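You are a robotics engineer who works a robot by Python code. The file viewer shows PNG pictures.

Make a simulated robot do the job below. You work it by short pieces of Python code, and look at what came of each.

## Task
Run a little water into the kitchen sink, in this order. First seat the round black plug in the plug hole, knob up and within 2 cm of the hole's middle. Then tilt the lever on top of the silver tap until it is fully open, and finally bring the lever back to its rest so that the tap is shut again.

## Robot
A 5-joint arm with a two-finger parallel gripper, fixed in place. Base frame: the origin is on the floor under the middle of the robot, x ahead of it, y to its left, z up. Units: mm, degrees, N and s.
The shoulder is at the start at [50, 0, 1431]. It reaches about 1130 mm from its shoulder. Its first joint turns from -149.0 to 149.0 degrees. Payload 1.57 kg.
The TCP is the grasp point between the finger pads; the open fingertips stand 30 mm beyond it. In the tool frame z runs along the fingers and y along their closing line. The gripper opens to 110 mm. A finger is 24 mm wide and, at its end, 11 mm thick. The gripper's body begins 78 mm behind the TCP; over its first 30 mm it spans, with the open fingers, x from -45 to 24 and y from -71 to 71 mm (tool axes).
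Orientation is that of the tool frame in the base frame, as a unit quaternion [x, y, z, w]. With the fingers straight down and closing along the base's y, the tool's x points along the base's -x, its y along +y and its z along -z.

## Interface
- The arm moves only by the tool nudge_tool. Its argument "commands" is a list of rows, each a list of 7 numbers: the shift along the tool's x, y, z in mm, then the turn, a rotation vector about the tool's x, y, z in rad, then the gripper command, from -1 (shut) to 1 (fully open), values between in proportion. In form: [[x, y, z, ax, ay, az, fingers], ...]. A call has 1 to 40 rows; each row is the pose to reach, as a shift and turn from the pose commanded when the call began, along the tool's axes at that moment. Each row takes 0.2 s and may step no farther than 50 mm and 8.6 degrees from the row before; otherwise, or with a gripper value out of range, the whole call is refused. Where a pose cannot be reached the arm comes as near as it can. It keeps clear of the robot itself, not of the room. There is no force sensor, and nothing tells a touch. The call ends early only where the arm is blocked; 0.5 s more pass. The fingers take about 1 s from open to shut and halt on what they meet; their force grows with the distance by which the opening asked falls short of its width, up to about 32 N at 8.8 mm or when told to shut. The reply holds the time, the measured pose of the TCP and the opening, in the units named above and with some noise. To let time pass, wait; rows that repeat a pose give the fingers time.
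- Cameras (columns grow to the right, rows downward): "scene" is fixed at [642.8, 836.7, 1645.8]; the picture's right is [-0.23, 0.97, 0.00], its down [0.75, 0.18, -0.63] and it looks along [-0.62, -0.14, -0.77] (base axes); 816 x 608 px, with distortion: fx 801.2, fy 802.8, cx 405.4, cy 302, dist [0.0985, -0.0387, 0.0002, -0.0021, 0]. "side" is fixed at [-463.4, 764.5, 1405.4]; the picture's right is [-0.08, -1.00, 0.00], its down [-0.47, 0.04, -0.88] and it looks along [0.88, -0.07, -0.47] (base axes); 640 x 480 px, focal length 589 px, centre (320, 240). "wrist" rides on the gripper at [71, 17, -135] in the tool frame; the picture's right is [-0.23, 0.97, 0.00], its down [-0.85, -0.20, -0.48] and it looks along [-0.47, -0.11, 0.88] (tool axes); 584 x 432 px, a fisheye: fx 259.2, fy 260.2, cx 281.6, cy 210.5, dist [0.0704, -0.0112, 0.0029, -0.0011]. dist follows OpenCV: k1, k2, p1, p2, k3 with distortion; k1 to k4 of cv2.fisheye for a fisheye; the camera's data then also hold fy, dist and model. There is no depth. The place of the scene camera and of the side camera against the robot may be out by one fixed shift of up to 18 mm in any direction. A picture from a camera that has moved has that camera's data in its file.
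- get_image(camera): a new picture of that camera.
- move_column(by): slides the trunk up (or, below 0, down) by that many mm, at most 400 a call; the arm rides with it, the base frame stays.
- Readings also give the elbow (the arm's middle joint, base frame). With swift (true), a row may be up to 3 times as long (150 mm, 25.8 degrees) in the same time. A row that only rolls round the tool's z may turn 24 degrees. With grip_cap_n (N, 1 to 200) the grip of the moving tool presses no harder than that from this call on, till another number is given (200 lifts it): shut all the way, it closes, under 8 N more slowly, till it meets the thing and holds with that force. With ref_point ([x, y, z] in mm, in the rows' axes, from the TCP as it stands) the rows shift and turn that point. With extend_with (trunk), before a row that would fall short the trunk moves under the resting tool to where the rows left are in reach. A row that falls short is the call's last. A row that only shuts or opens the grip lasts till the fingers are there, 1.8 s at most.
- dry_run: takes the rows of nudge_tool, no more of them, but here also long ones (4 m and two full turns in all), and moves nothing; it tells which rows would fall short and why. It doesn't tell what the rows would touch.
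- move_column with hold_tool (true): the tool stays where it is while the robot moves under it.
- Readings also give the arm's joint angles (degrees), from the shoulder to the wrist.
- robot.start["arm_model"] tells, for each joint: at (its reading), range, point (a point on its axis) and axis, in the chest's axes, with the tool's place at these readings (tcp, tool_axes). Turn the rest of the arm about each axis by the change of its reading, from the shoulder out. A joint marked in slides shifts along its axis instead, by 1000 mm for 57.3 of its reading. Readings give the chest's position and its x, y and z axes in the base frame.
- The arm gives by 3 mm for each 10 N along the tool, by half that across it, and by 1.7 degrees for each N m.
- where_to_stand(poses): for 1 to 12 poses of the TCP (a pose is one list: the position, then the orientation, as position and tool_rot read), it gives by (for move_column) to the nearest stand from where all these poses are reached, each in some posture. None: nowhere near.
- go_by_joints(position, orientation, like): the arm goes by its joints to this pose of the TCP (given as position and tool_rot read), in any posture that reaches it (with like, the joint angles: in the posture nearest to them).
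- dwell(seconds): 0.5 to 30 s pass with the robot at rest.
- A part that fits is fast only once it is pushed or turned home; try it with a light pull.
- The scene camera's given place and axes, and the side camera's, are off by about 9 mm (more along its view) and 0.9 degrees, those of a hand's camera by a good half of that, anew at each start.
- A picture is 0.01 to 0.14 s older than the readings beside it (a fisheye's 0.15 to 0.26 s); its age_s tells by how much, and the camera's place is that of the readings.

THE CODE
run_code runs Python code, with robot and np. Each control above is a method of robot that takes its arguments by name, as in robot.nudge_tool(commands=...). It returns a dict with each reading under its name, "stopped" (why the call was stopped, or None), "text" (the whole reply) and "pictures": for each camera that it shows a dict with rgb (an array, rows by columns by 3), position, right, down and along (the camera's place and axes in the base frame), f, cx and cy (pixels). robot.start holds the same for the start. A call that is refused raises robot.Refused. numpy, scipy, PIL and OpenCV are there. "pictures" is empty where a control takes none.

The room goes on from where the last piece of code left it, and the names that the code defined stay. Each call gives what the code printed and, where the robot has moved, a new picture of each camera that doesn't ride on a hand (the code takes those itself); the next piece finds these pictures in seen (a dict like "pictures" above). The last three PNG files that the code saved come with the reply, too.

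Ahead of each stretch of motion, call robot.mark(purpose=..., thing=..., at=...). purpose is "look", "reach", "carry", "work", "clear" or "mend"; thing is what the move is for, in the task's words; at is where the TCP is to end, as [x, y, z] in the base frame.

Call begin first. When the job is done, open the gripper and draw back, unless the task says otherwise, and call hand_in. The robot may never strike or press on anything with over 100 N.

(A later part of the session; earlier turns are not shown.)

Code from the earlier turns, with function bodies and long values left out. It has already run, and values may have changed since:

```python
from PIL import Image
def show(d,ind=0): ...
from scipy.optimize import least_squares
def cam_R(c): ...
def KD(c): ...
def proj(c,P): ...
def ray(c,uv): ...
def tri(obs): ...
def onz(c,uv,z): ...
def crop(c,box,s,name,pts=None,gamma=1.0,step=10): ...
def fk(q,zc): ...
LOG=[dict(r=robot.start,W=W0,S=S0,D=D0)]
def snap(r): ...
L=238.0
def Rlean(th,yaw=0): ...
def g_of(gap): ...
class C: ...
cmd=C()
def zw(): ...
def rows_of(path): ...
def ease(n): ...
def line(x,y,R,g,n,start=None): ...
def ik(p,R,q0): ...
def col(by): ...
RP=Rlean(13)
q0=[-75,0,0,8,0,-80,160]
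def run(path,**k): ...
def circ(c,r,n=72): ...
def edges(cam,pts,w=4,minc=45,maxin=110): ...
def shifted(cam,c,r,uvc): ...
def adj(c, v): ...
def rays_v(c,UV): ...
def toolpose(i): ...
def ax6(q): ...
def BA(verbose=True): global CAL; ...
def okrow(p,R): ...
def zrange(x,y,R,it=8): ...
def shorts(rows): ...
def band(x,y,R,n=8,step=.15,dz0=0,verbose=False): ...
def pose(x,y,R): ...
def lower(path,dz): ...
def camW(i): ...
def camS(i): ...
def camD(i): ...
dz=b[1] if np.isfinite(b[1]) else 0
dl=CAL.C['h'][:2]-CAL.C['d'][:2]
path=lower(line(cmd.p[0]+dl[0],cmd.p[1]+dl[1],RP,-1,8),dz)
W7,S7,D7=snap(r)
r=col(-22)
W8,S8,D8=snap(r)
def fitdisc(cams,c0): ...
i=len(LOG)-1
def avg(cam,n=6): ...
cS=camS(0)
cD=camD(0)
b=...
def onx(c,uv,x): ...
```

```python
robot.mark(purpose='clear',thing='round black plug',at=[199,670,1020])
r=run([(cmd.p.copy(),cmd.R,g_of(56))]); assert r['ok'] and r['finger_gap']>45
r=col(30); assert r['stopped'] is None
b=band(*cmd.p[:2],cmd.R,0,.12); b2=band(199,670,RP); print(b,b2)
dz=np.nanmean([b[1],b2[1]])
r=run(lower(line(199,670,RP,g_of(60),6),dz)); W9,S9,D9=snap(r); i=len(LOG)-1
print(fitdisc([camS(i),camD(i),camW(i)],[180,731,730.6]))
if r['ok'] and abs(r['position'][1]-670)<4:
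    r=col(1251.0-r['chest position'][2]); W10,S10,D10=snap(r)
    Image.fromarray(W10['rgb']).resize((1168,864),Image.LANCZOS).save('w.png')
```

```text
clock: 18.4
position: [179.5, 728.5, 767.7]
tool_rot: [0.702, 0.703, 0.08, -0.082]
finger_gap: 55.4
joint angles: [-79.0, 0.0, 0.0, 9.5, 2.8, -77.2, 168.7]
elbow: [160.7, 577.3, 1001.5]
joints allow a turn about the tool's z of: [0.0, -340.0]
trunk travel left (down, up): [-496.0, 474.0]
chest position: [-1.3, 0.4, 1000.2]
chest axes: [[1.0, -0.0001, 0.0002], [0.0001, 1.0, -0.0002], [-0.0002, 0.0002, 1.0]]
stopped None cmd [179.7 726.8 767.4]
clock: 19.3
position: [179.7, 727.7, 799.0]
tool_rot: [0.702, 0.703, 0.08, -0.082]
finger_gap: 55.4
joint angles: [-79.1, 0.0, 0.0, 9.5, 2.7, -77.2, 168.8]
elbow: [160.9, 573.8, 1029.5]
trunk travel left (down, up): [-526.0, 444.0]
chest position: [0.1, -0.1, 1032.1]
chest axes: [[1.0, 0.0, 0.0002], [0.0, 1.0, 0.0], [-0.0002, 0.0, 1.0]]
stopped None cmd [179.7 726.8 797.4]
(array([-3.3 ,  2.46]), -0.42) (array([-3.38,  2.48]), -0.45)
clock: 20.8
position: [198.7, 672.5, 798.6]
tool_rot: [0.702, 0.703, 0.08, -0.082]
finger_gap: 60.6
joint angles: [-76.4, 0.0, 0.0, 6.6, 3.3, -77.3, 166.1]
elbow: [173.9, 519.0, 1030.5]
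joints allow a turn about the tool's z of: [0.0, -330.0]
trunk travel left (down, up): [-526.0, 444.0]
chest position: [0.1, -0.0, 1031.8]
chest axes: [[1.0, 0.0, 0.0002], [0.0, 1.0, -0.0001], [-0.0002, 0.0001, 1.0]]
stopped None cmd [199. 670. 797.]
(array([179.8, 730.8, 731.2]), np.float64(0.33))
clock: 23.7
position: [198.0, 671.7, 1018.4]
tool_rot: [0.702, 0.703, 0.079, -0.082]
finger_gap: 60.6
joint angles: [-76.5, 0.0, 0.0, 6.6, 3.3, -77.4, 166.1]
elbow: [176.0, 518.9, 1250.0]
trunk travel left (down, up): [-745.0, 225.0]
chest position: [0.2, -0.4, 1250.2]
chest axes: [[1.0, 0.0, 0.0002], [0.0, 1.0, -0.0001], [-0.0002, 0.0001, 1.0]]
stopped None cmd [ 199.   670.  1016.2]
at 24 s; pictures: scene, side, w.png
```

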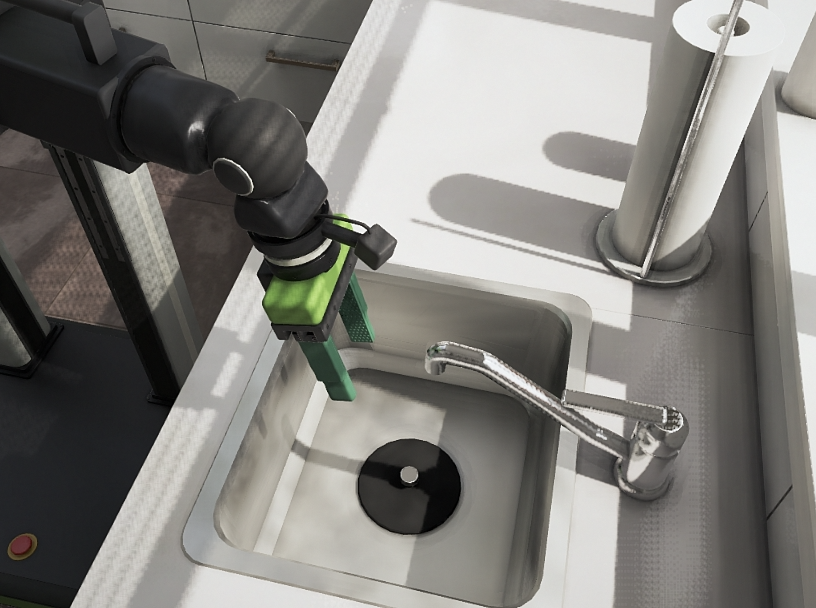

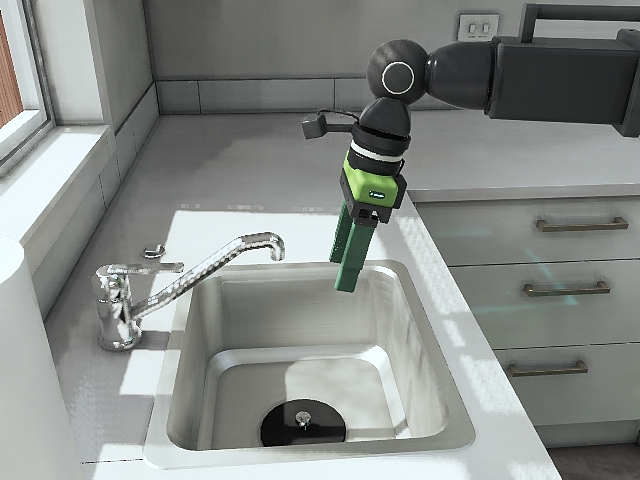

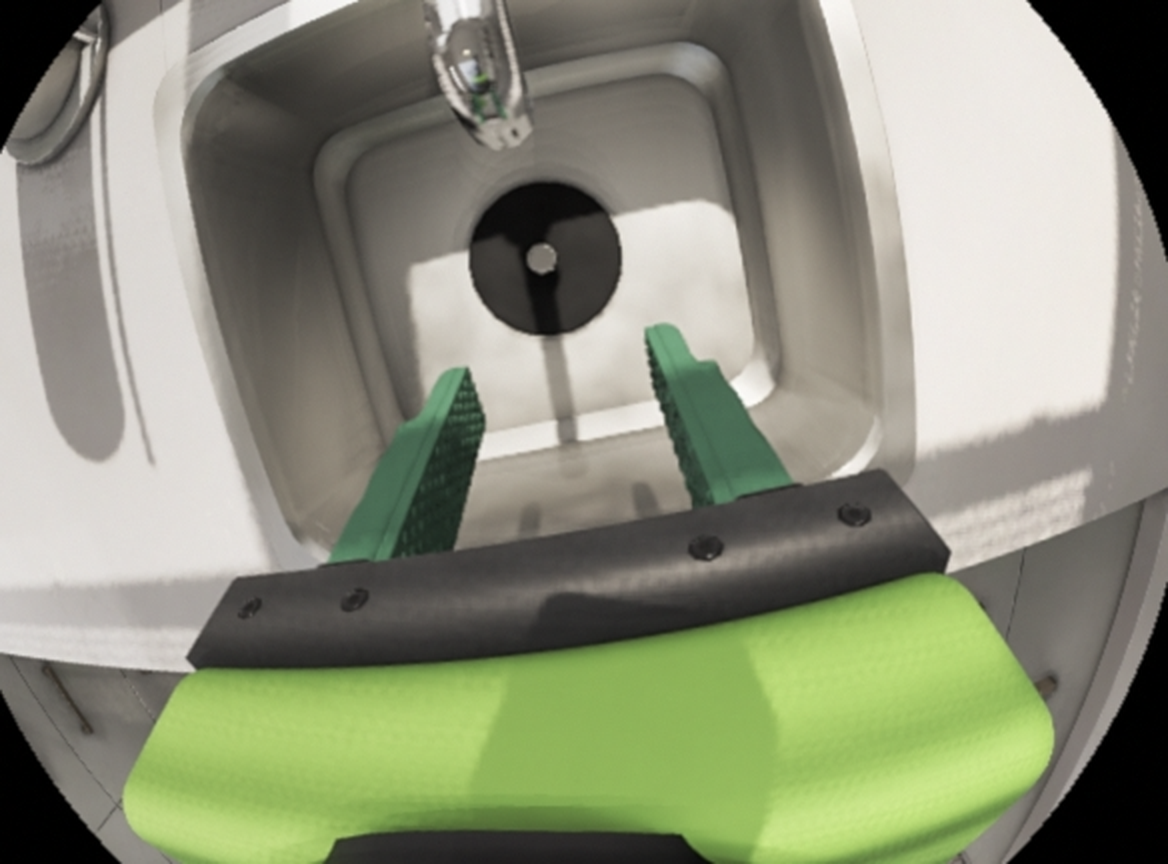

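```python
i=len(LOG)-1; cW=camW(i)
print('spout top line',[onx(cD,uv,199).tolist() for uv in [(190,269),(180,277),(170,285),(160,292.5),(145,299)]])
print('seam',onx(cD,(112,301.5),177),onx(cS,(660,457),221))
print('lever side edge',onx(cD,(180,272),191),onx(cD,(180,268.5),191),onx(cD,(180,262.3),207))
print('lever width',onz(cS,(566,389.2),1011),onz(cS,(564,403.5),1011))
print('spout in wrist',onz(cW,(234,20),1040),onz(cW,(214,18),1040),onz(cW,(254,10),1040),onz(cW,(253,66),1017))
p_,R_,_=toolpose(i); print(p_); cmd.p=np.array([198.4,671.9,1018.3]); print(zw())
RL=Rlean(21)
print(band(*cmd.p[:2],cmd.R,0,.12),band(199,780,Rlean(17)),band(199,892.4,RL),band(199,910,Rlean(42)))
print(ik(pose(199,892.4,RL),RL,q0))
```

```text
spout top line [[199.0, 871.6, 1005.3], [199.0, 885.4, 993.9], [199.0, 899.4, 982.4], [199.0, 913.5, 971.5], [199.0, 934.0, 962.5]]
seam [177.  969.2 975.4] [221.  977.  975.8]
lever side edge [ 191.   883.1 1006.2] [ 191.   882.5 1011.4] [ 207.   884.5 1011.1]
lever width [ 191.65334432  882.97603617 1011.        ] [ 207.81187985  882.7865389  1011.        ]
spout in wrist [ 199.21125675  775.17476289 1040.        ] [ 189.64019108  779.65182486 1040.        ] [ 209.89481839  777.63260966 1040.        ] [ 200.95825078  755.83489516 1017.        ]
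[ 198.18024426  671.57714896 1018.92284274]
1250.2000754188857
(array([-3.3 ,  2.46]), -0.42) (array([-3.68,  2.32]), -0.68) (array([-3.68,  2.32]), -0.68) (array([-4.27,  2.48]), -0.9)
[ -79.6   17.2    4.   -69.4  168.8 1250. ]
at 24 s; pictures: scene, side
```

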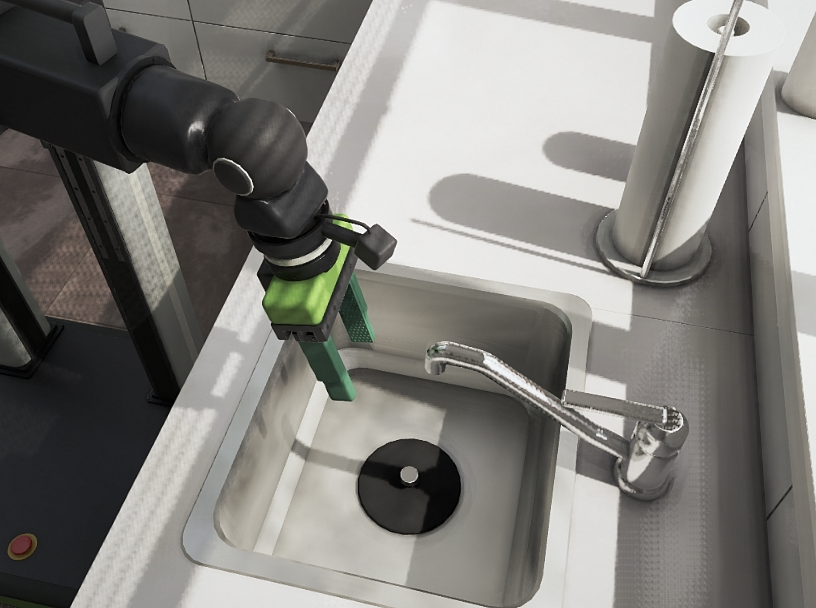

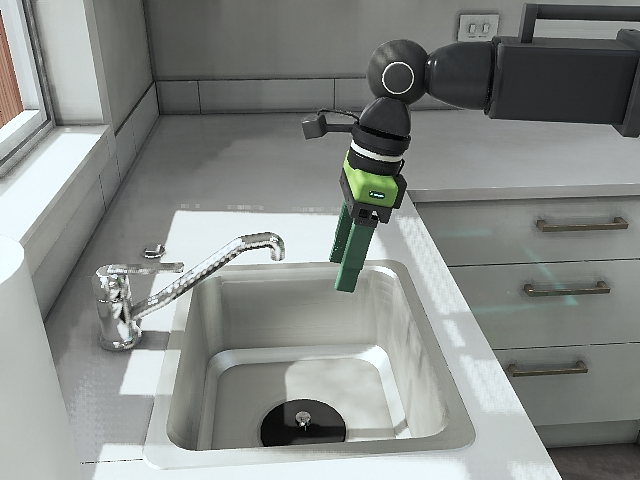

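```python
def run2(path,dz=-.4,**k):
    r=run(lower(path,dz),**k)
    if r['ok']: cmd.p=cmd.p-[0,0,dz]
    return r
path=line(199.5,893,RL,g_of(60),14)
gs=[60]*10+[56,50,44,40]
path=[(p,R,g_of(g)) for (p,R,_),g in zip(path,gs)]
print(robot.dry_run(commands=rows_of(lower(path,-.4)))['text'])
robot.mark(purpose='reach',thing='lever on top of the silver tap',at=path[-1][0].round().tolist())
r=run2(path); W11,S11,D11=snap(r); i=len(LOG)-1
Image.fromarray(W11['rgb']).resize((1168,864),Image.LANCZOS).save('w.png')
crop(camD(i),(80,170,300,360),5,'b.png',gamma=.8)
crop(camS(i),(480,300,710,510),5,'a.png',gamma=.8)
```

```text
every row is in reach
clock: 27.3
position: [200.4, 892.8, 1028.8]
tool_rot: [0.695, 0.696, 0.126, -0.129]
finger_gap: 40.7
joint angles: [-79.4, 0.0, 0.0, 17.3, 4.2, -69.6, 168.6]
elbow: [183.0, 709.4, 1253.2]
joints allow a turn about the tool's z of: [0.0, -340.0]
trunk travel left (down, up): [-745.0, 225.0]
chest position: [0.1, -0.4, 1250.4]
chest axes: [[1.0, 0.0, 0.0002], [0.0, 1.0, -0.0001], [-0.0002, 0.0001, 1.0]]
stopped None cmd [ 199.5  893.  1027.6]
at 27 s; pictures: scene, side, w.png, b.png, a.png
```

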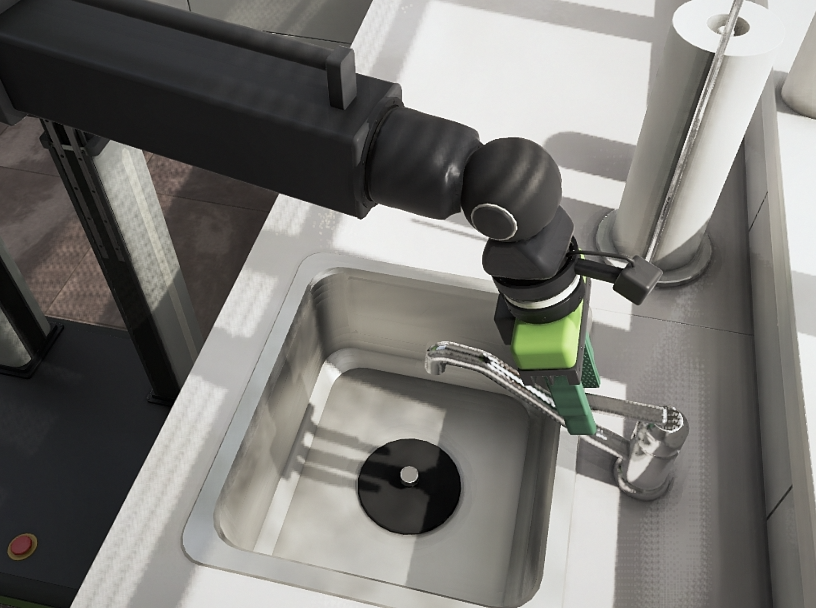

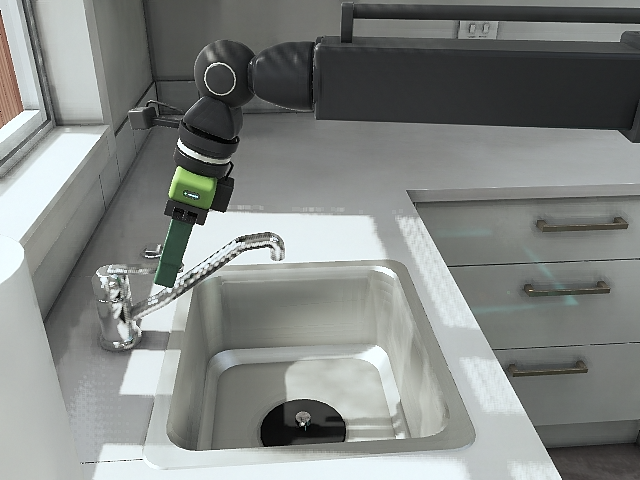

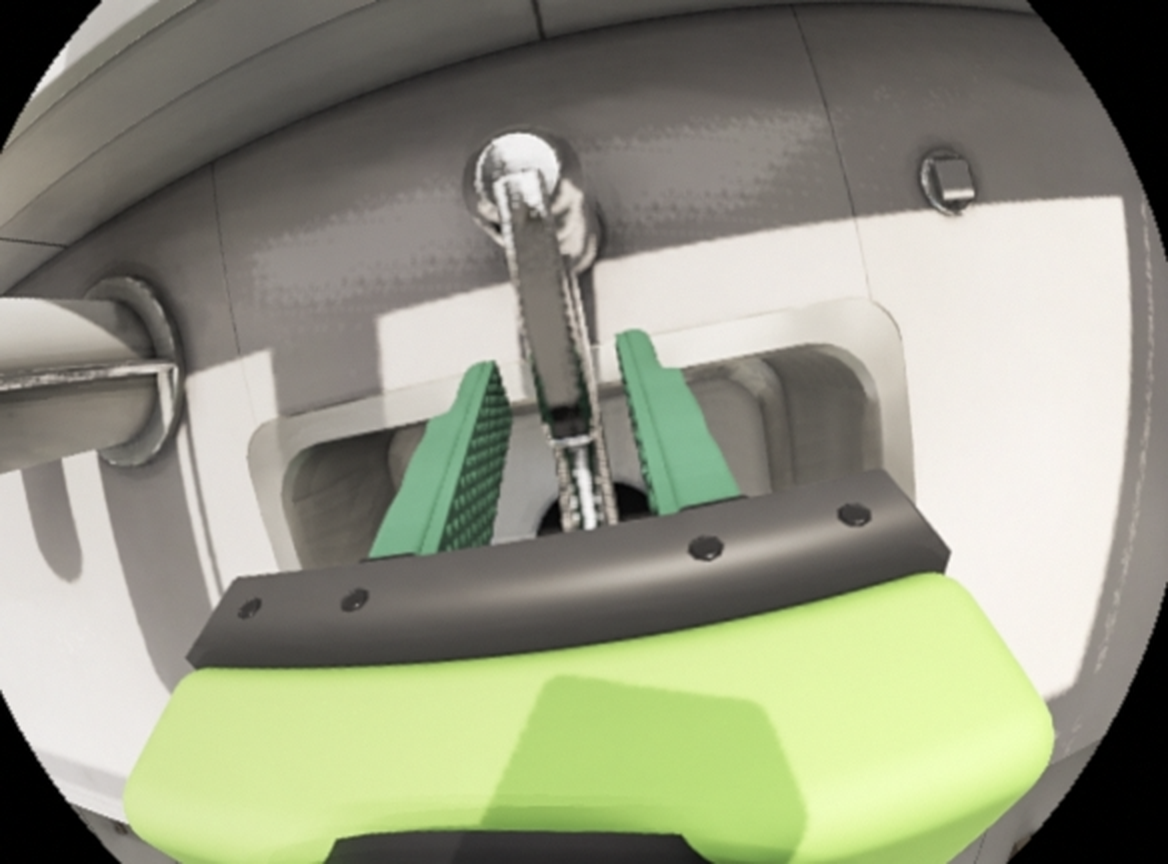

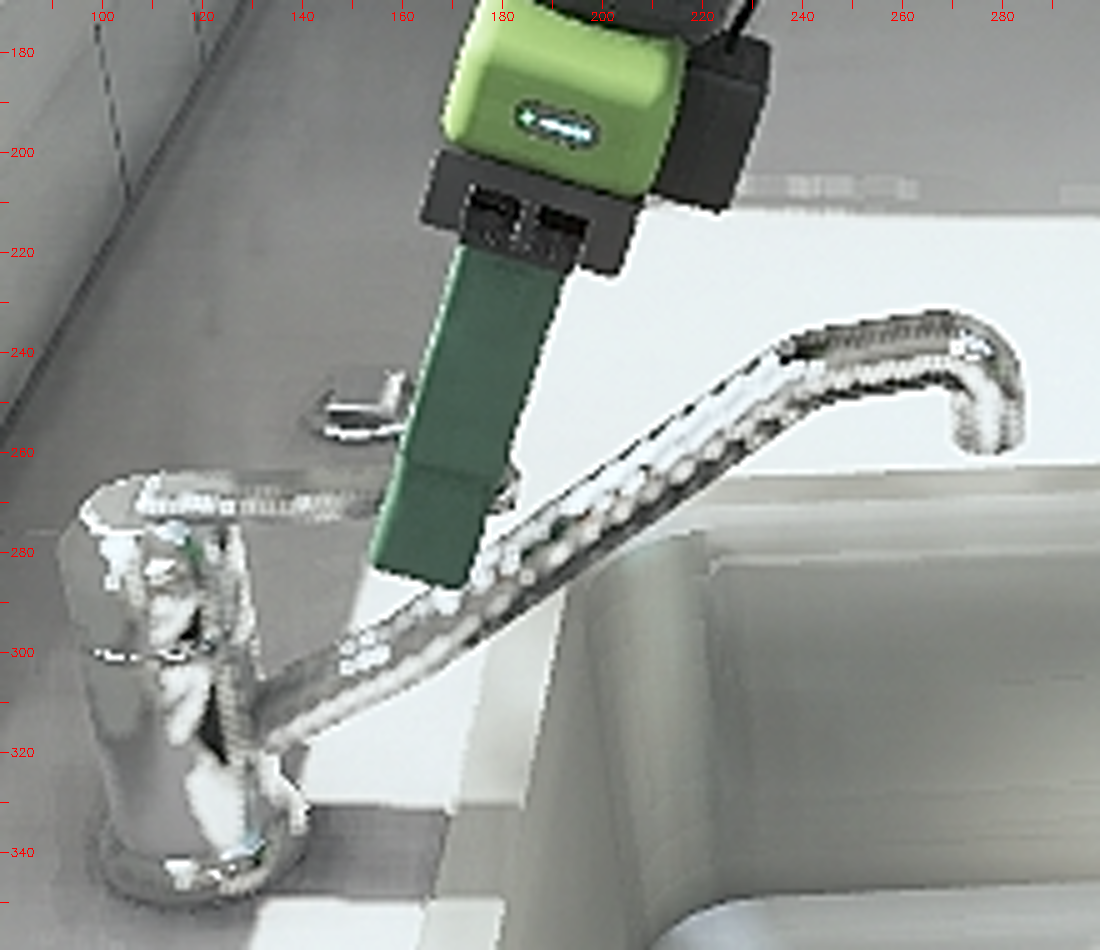

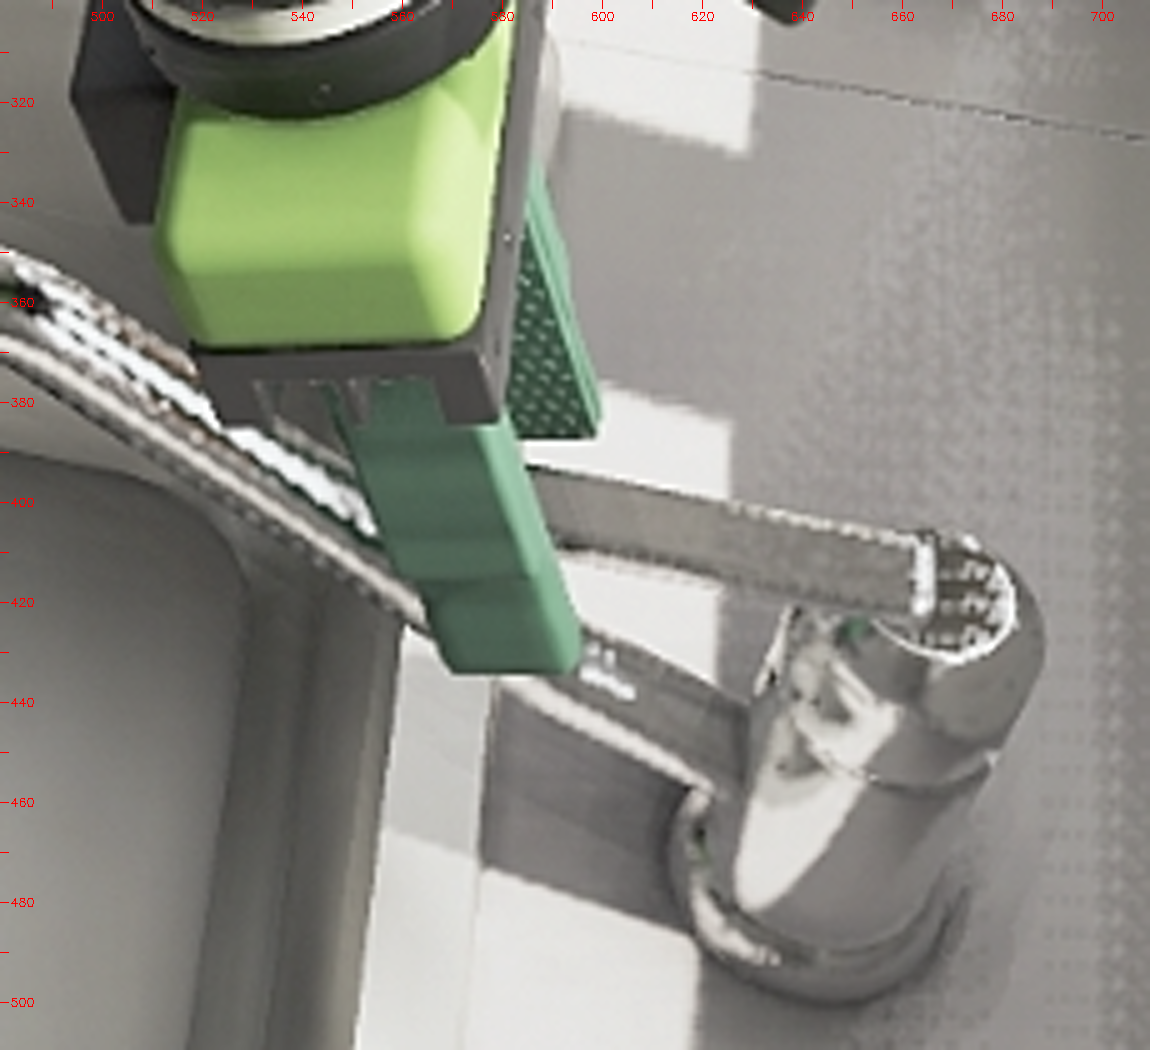

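```python
i=len(LOG)-1; cW=camW(i); IREST=i
print('tip',onz(cW,(285.5,220.5),1011),'root',onz(cW,(259,86),1011),'cap',onz(cW,(258.5,86),1009), 'tcp',toolpose(i)[0])
DP=21.0   # pinch point beyond the TCP
ZW=zw()
G0=cmd.p+DP*cmd.R[:,2]; print('pinch',G0)
PIV=np.array([974.,984.])
def rot2(P,a,piv):
    a=np.radians(a); d=np.array(P)-piv
    return piv+np.array([d[0]*np.cos(a)+d[1]*np.sin(a),-d[0]*np.sin(a)+d[1]*np.cos(a)])
def at_pinch(yz,x=199.5):
    th=np.degrees(np.arccos((ZW-yz[1])/(L+DP))); R=Rlean(th)
    return np.array([x,*yz])-DP*R[:,2],R
for a in (0,14,25,30,35,40): p,R=at_pinch(rot2(G0[1:],a,PIV)); print(a,p.round(1),ik(p,R,q0))
robot.mark(purpose='reach',thing='lever on top of the silver tap',at=cmd.p.round().tolist())
r=run2([(cmd.p.copy(),cmd.R,-1.0)],dz=0,grip_cap_n=15); Wg,Sg,Dg=snap(r); IG=len(LOG)-1
assert 12<r['finger_gap']<19
path=[(*at_pinch(rot2(G0[1:],14*s,PIV)),-1.0) for s in ease(6)]
robot.mark(purpose='work',thing='lever on top of the silver tap',at=path[-1][0].round().tolist())
r=run2(path); W13,S13,D13=snap(r); i=len(LOG)-1
Image.fromarray(W13['rgb']).resize((1168,864),Image.LANCZOS).save('w.png')
crop(camD(i),(75,215,205,355),8,'b.png',gamma=.9)
crop(camS(i),(560,350,710,505),7,'a.png',gamma=.9)
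```

```text
tip [ 199.89457262  881.70880365 1011.        ] root [ 201.32768829  973.53388537 1011.        ] cap [ 200.8002922  974.3556332 1009.       ] tcp [ 200.275215    892.51365449 1029.10526033]
pinch [ 199.5         900.52572694 1008.40274496]
0 [ 199.5  893.  1028. ] [ -79.5   17.3    4.   -69.4  168.8 1250. ]
14 [ 199.5  898.2 1043.7] [ -79.2   15.7    6.1  -60.8  167.6 1250. ]
25 [ 199.5  905.8 1054.4] [ -79.    15.2    7.5  -56.1  166.8 1250. ]
30 [ 199.5  910.1 1058.8] [ -79.    15.1    8.   -54.3  166.4 1250. ]
35 [ 199.5  914.9 1062.7] [ -79.    15.1    8.5  -52.8  166.2 1250. ]
40 [ 199.5  920.1 1066.2] [ -79.    15.1    8.9  -51.5  165.9 1250. ]
clock: 28.9
position: [200.5, 893.3, 1028.3]
tool_rot: [0.695, 0.696, 0.127, -0.129]
finger_gap: 18.0
joint angles: [-79.4, 0.0, 0.0, 17.3, 4.2, -69.5, 168.7]
elbow: [183.7, 708.2, 1251.3]
joints allow a turn about the tool's z of: [0.0, -340.0]
trunk travel left (down, up): [-745.0, 225.0]
chest position: [0.2, 0.1, 1250.1]
chest axes: [[1.0, 0.0, 0.0002], [0.0, 1.0, -0.0006], [-0.0002, 0.0006, 1.0]]
stopped None cmd [ 199.5  893.  1028. ]
clock: 30.3
position: [199.6, 896.4, 1042.2]
tool_rot: [0.684, 0.685, 0.177, -0.178]
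finger_gap: 17.8
joint angles: [-79.1, 0.0, 0.0, 15.8, 6.1, -61.3, 167.6]
elbow: [181.5, 682.5, 1252.2]
joints allow a turn about the tool's z of: [0.0, -340.0]
trunk travel left (down, up): [-745.0, 225.0]
chest position: [0.1, -0.4, 1250.1]
chest axes: [[1.0, 0.0, 0.0002], [0.0, 1.0, -0.0001], [-0.0002, 0.0001, 1.0]]
stopped None cmd [ 199.5  898.2 1043.3]
at 31 s; pictures: scene, side, w.png, b.png, a.png
```

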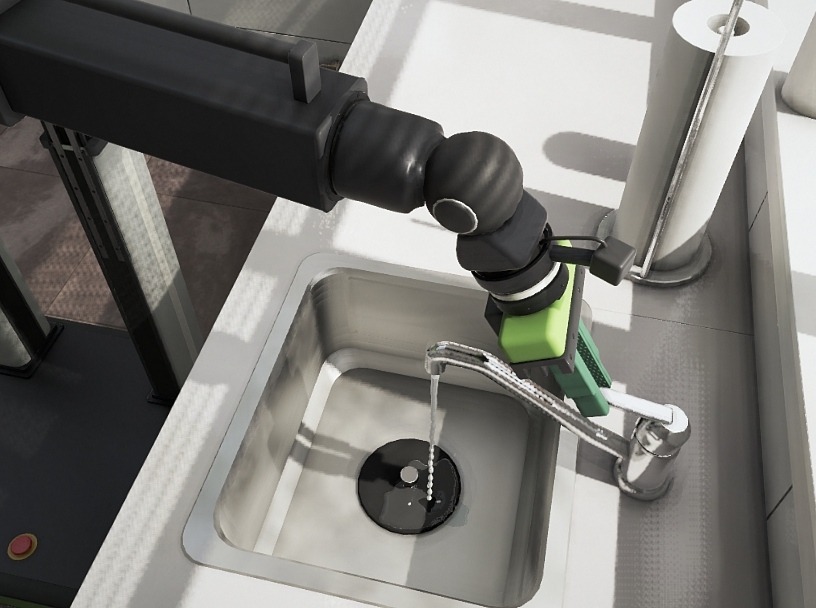

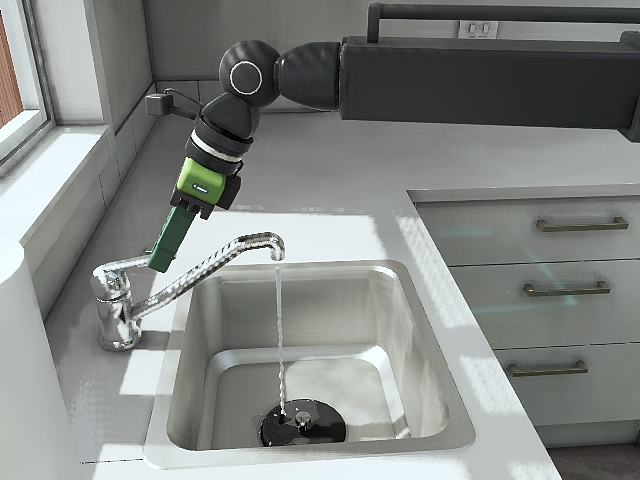

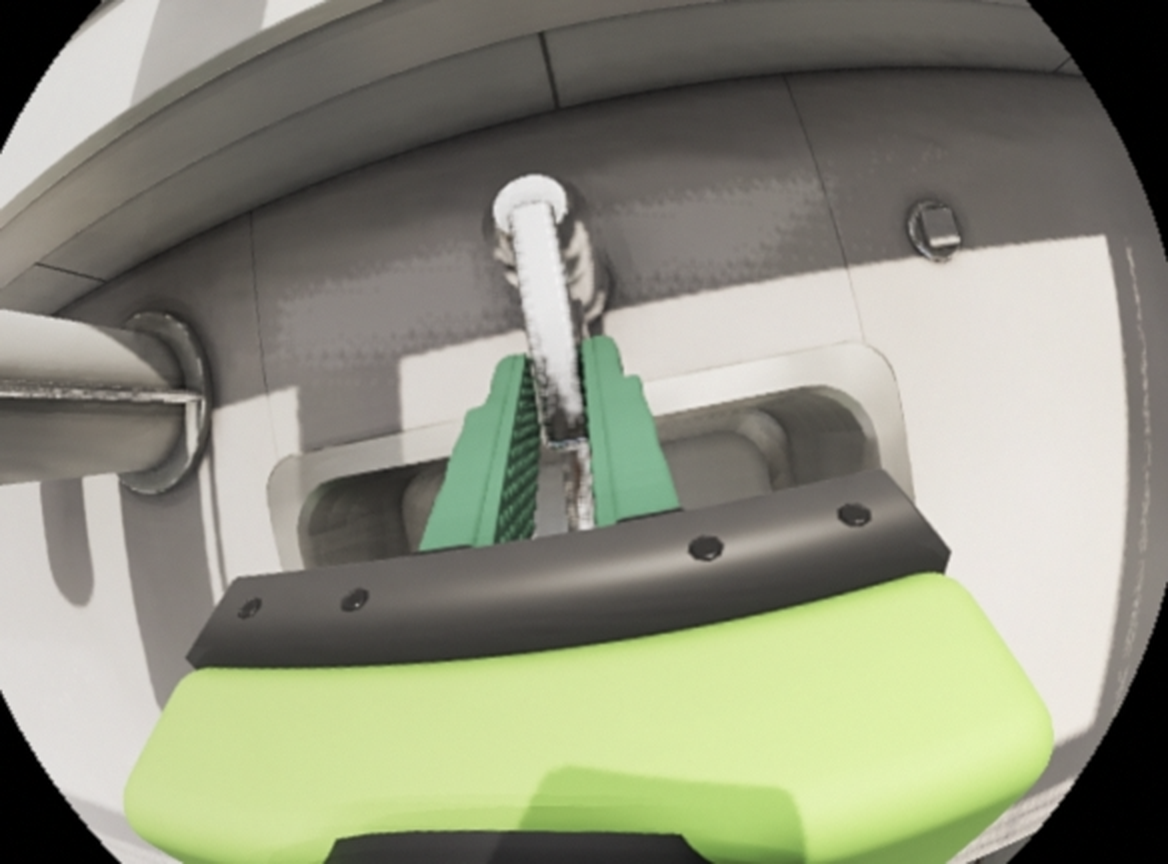

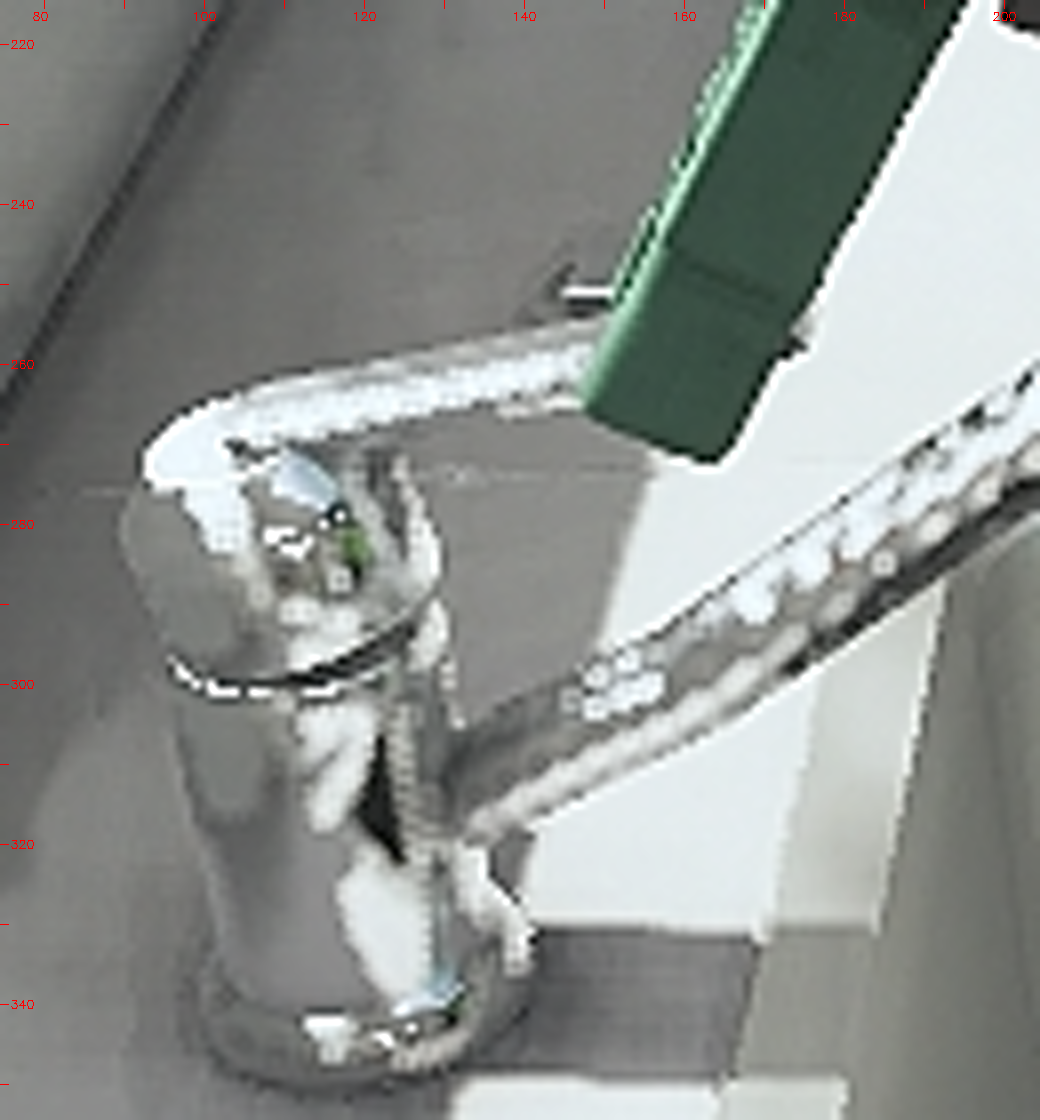

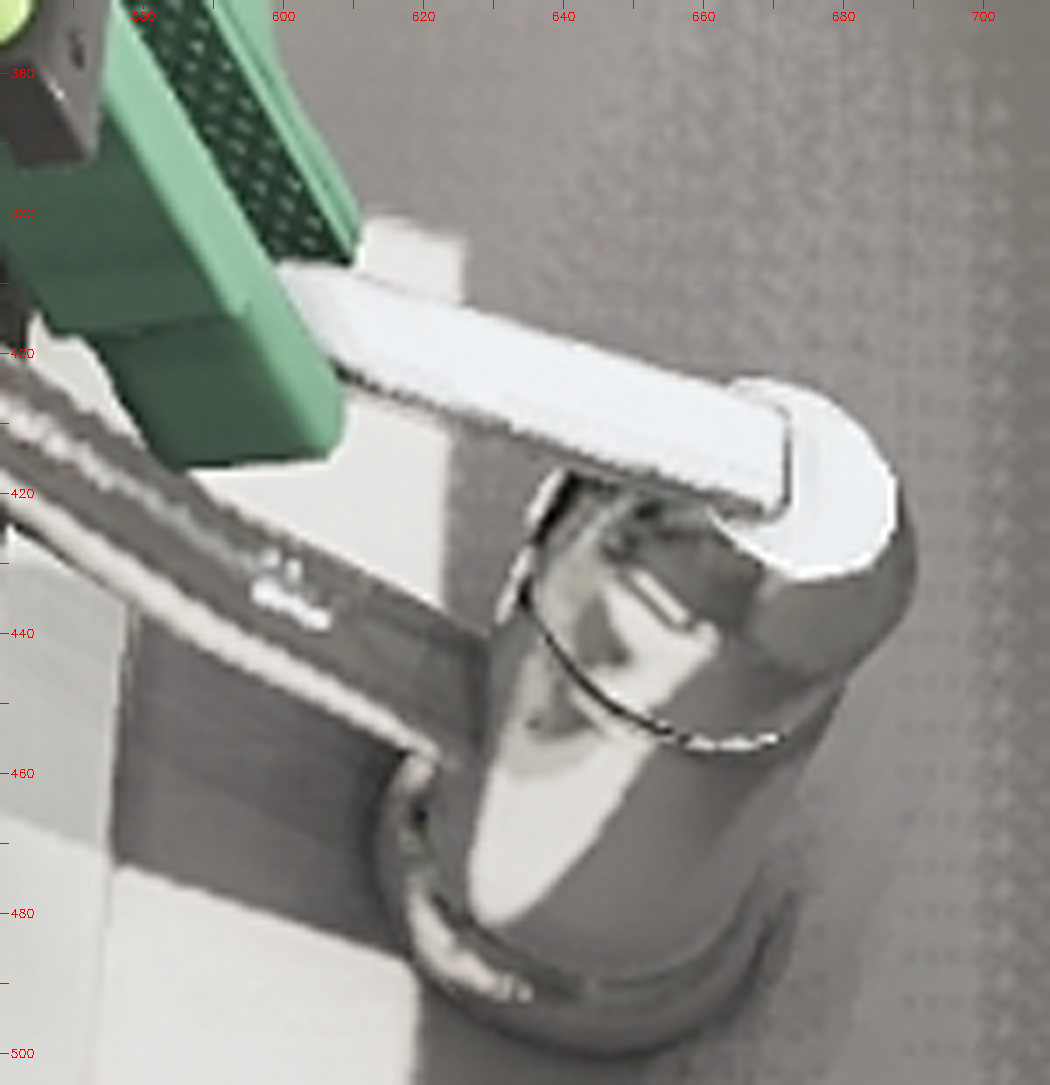

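```python
def ang(c,a,b,x):
    A,B=onx(c,a,x),onx(c,b,x); return round(float(np.degrees(np.arctan2(A[2]-B[2],B[1]-A[1]))),1),A,B
print('rest  scene far edge',ang(cS,(590,393.2),(655,405),191.5))
print('now   scene far edge',ang(cS,(611,389),(661,405),191.5))
print('rest  side top edge',ang(cD,(160,263),(120,264),207.5))
print('now   side top edge',ang(cD,(149,254.3),(112,261.5),207.5))
print('tip rest',onx(cD,(182.5,271.8),191.5),'now',onx(cD,(175.6,258),191.5))
print('cap back rest',onx(cS,(682,420),199.5),onx(cD,(95.5,272),199.5),'now',onx(cS,(687.5,421),199.5),onx(cD,(92.3,272.5),199.5))
print('tri rest',tri([(cS,(682,420)),(cD,(95.5,272))]),'now',tri([(cS,(687.5,421)),(cD,(92.3,272.5))]))
print('pinch now',toolpose(i)[0]+DP*toolpose(i)[1][:,2],'at grasp',toolpose(IG)[0]+DP*toolpose(IG)[1][:,2])
crop(camW(IG),(230,55,330,240),5,'a.png'); crop(camW(i),(230,55,330,240),5,'b.png')
Image.fromarray(np.hstack([np.array(Image.open('a.png')),np.array(Image.open('b.png'))])).save('b.png')
crop(camD(IG),(75,215,205,355),8,'a.png',gamma=.9)
```

```text
rest  scene far edge (-1.6, array([ 191.5,  904.9, 1011.9]), array([ 191.5,  963. , 1013.5]))
now   scene far edge (11.6, array([ 191.5,  921.5, 1024.8]), array([ 191.5,  967.8, 1015.3]))
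rest  side top edge (-0.9, array([ 207.5,  909.9, 1011. ]), array([ 207.5,  960.1, 1011.8]))
now   side top edge (10.0, array([ 207.5,  922. , 1024.4]), array([ 207.5,  969.4, 1016. ]))
tip rest [ 191.5  880.1 1006.1] now [ 191.5  886.4 1026.6]
cap back rest [ 199.5  987.6 1010. ] [ 199.5  989.6 1006.2] now [ 199.5  992.3 1010.2] [ 199.5  993.7 1005.7]
tri rest (array([ 197.5,  988.6, 1007.3]), [0.3, 0.3]) now (array([ 197.3,  993. , 1007. ]), [0.1, 0.1])
pinch now [ 199.72651236  906.48651788 1024.53049198] at grasp [ 199.8188245   900.88219878 1008.6560757 ]
at 31 s; pictures: b.png, a.png
```

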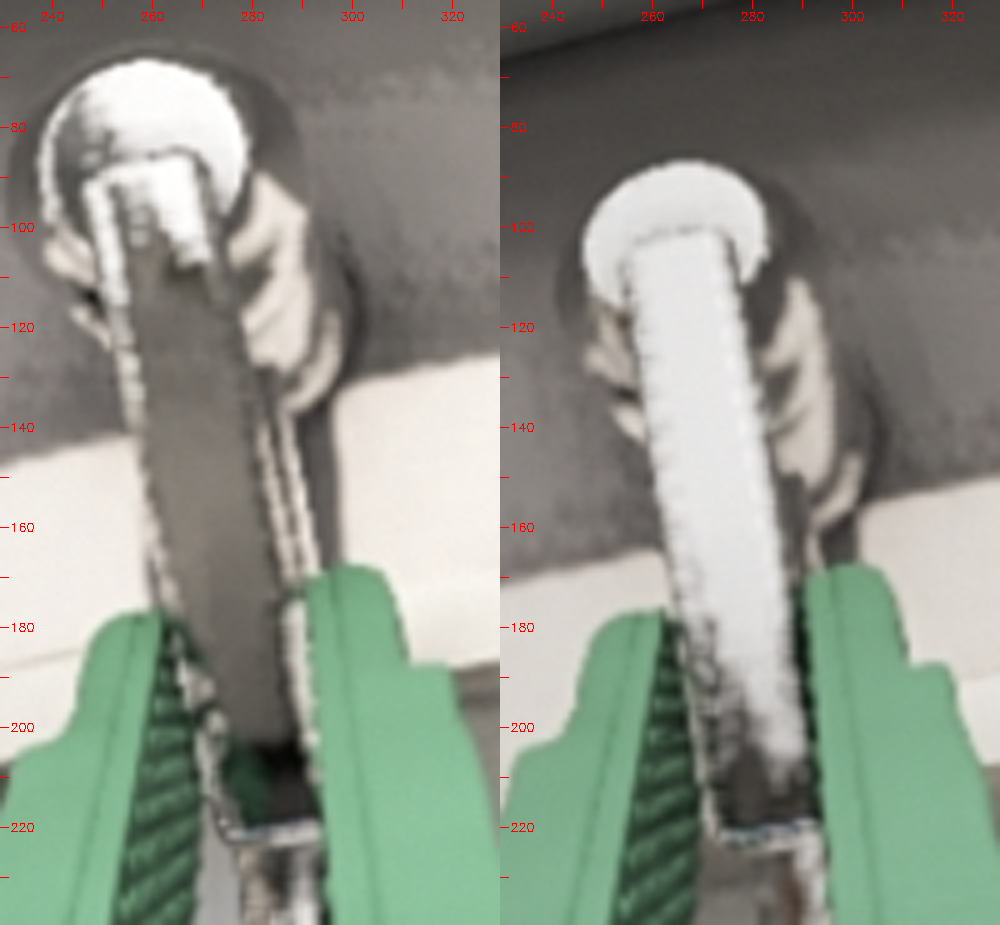

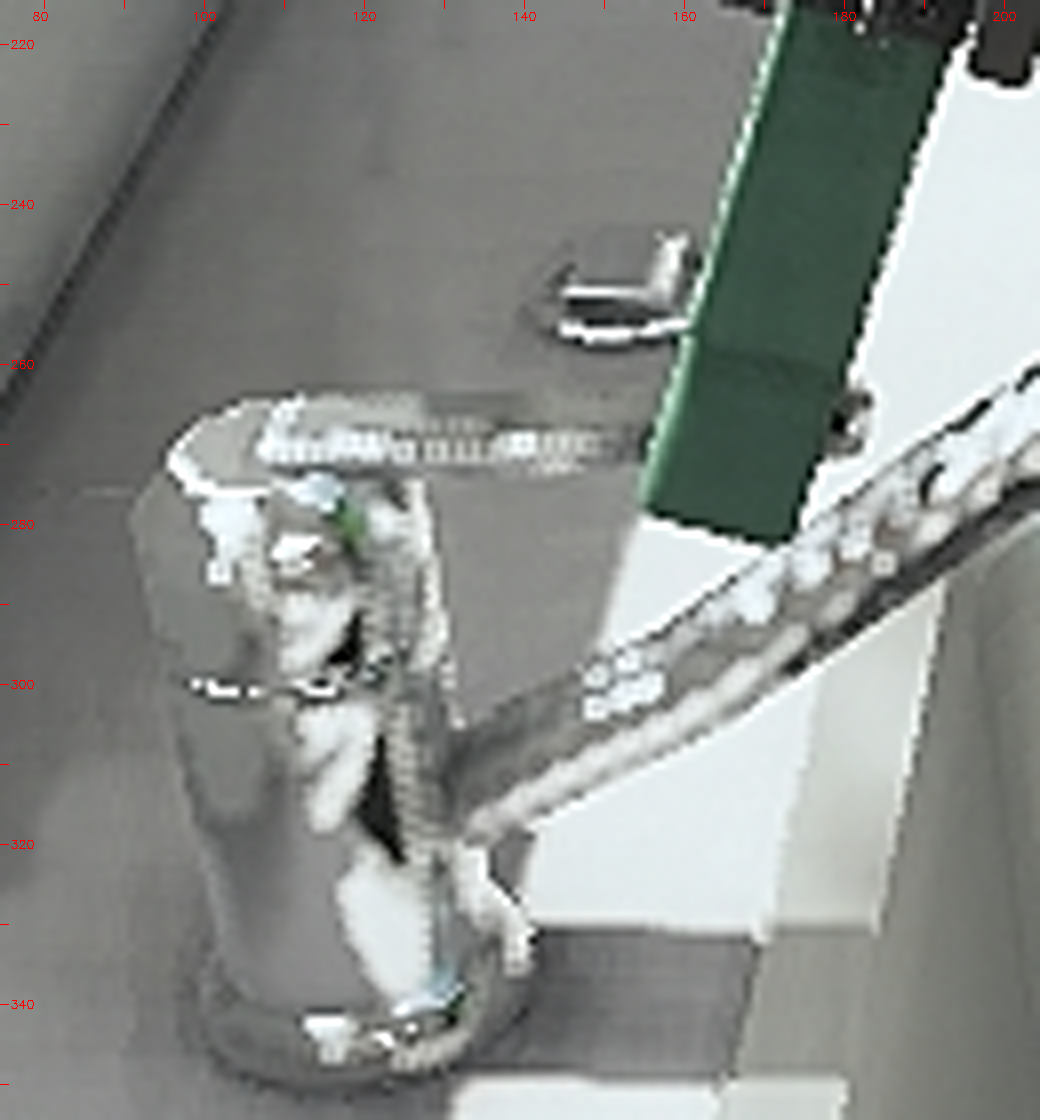

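```python
PIV=np.array([985.,985.]); A=12.4
def arc(a0,a1,n):
    cur=(cmd.p+DP*cmd.R[:,2])[1:]; off=cur-rot2(G0[1:],a0,PIV); out=[]
    for s in ease(n):
        yz=rot2(G0[1:],a0+(a1-a0)*s,PIV)+off*(1-s); out.append((*at_pinch(yz),-1.0))
    return out
def lever_view(i,a):
    crop(camD(i),(75,205,205,345),8,'b.png',proj(camD(i),[[207.5,*rot2([y,1011.3],a,PIV)] for y in range(882,972,10)]),gamma=.9)
    crop(camS(i),(570,340,720,495),7,'a.png',proj(camS(i),[[191.5,*rot2([y,1012.3],a,PIV)] for y in range(882,972,10)]),gamma=.9)
    Image.fromarray(LOG[i]['W']['rgb']).resize((1168,864),Image.LANCZOS).save('w.png')
    p,R,_=toolpose(i); g=(p+DP*R[:,2])[1:]-PIV; g0=np.array([900.9,1008.7])-PIV
    print('pinch angle',np.degrees(np.arctan2(g[1],-g[0])-np.arctan2(g0[1],-g0[0])).round(1),'radius',np.hypot(*g).round(1),'lean',np.degrees(np.arccos(-R[2,2])).round(2),'cmd lean',np.degrees(np.arccos(-cmd.R[2,2])).round(2))
path=arc(A,28,6)
robot.mark(purpose='work',thing='lever on top of the silver tap',at=path[-1][0].round().tolist())
r=run2(path); A=28; snap(r); i=len(LOG)-1; lever_view(i,27)
```

```text
clock: 32.1
position: [199.5, 906.6, 1060.6]
tool_rot: [0.669, 0.67, 0.227, -0.227]
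finger_gap: 18.2
joint angles: [-78.9, 0.0, 0.0, 14.7, 8.4, -53.3, 166.1]
elbow: [176.7, 665.4, 1247.1]
joints allow a turn about the tool's z of: [0.0, -330.0]
trunk travel left (down, up): [-745.0, 225.0]
chest position: [-0.7, -0.3, 1249.1]
chest axes: [[1.0, 0.0, -0.0001], [0.0, 1.0, -0.0001], [0.0001, 0.0001, 1.0]]
stopped None cmd [ 199.5  908.6 1061.5]
pinch angle 26.7 radius 88.2 lean 37.43 cmd lean 37.72
at 32 s; pictures: scene, side, b.png, a.png, w.png
```

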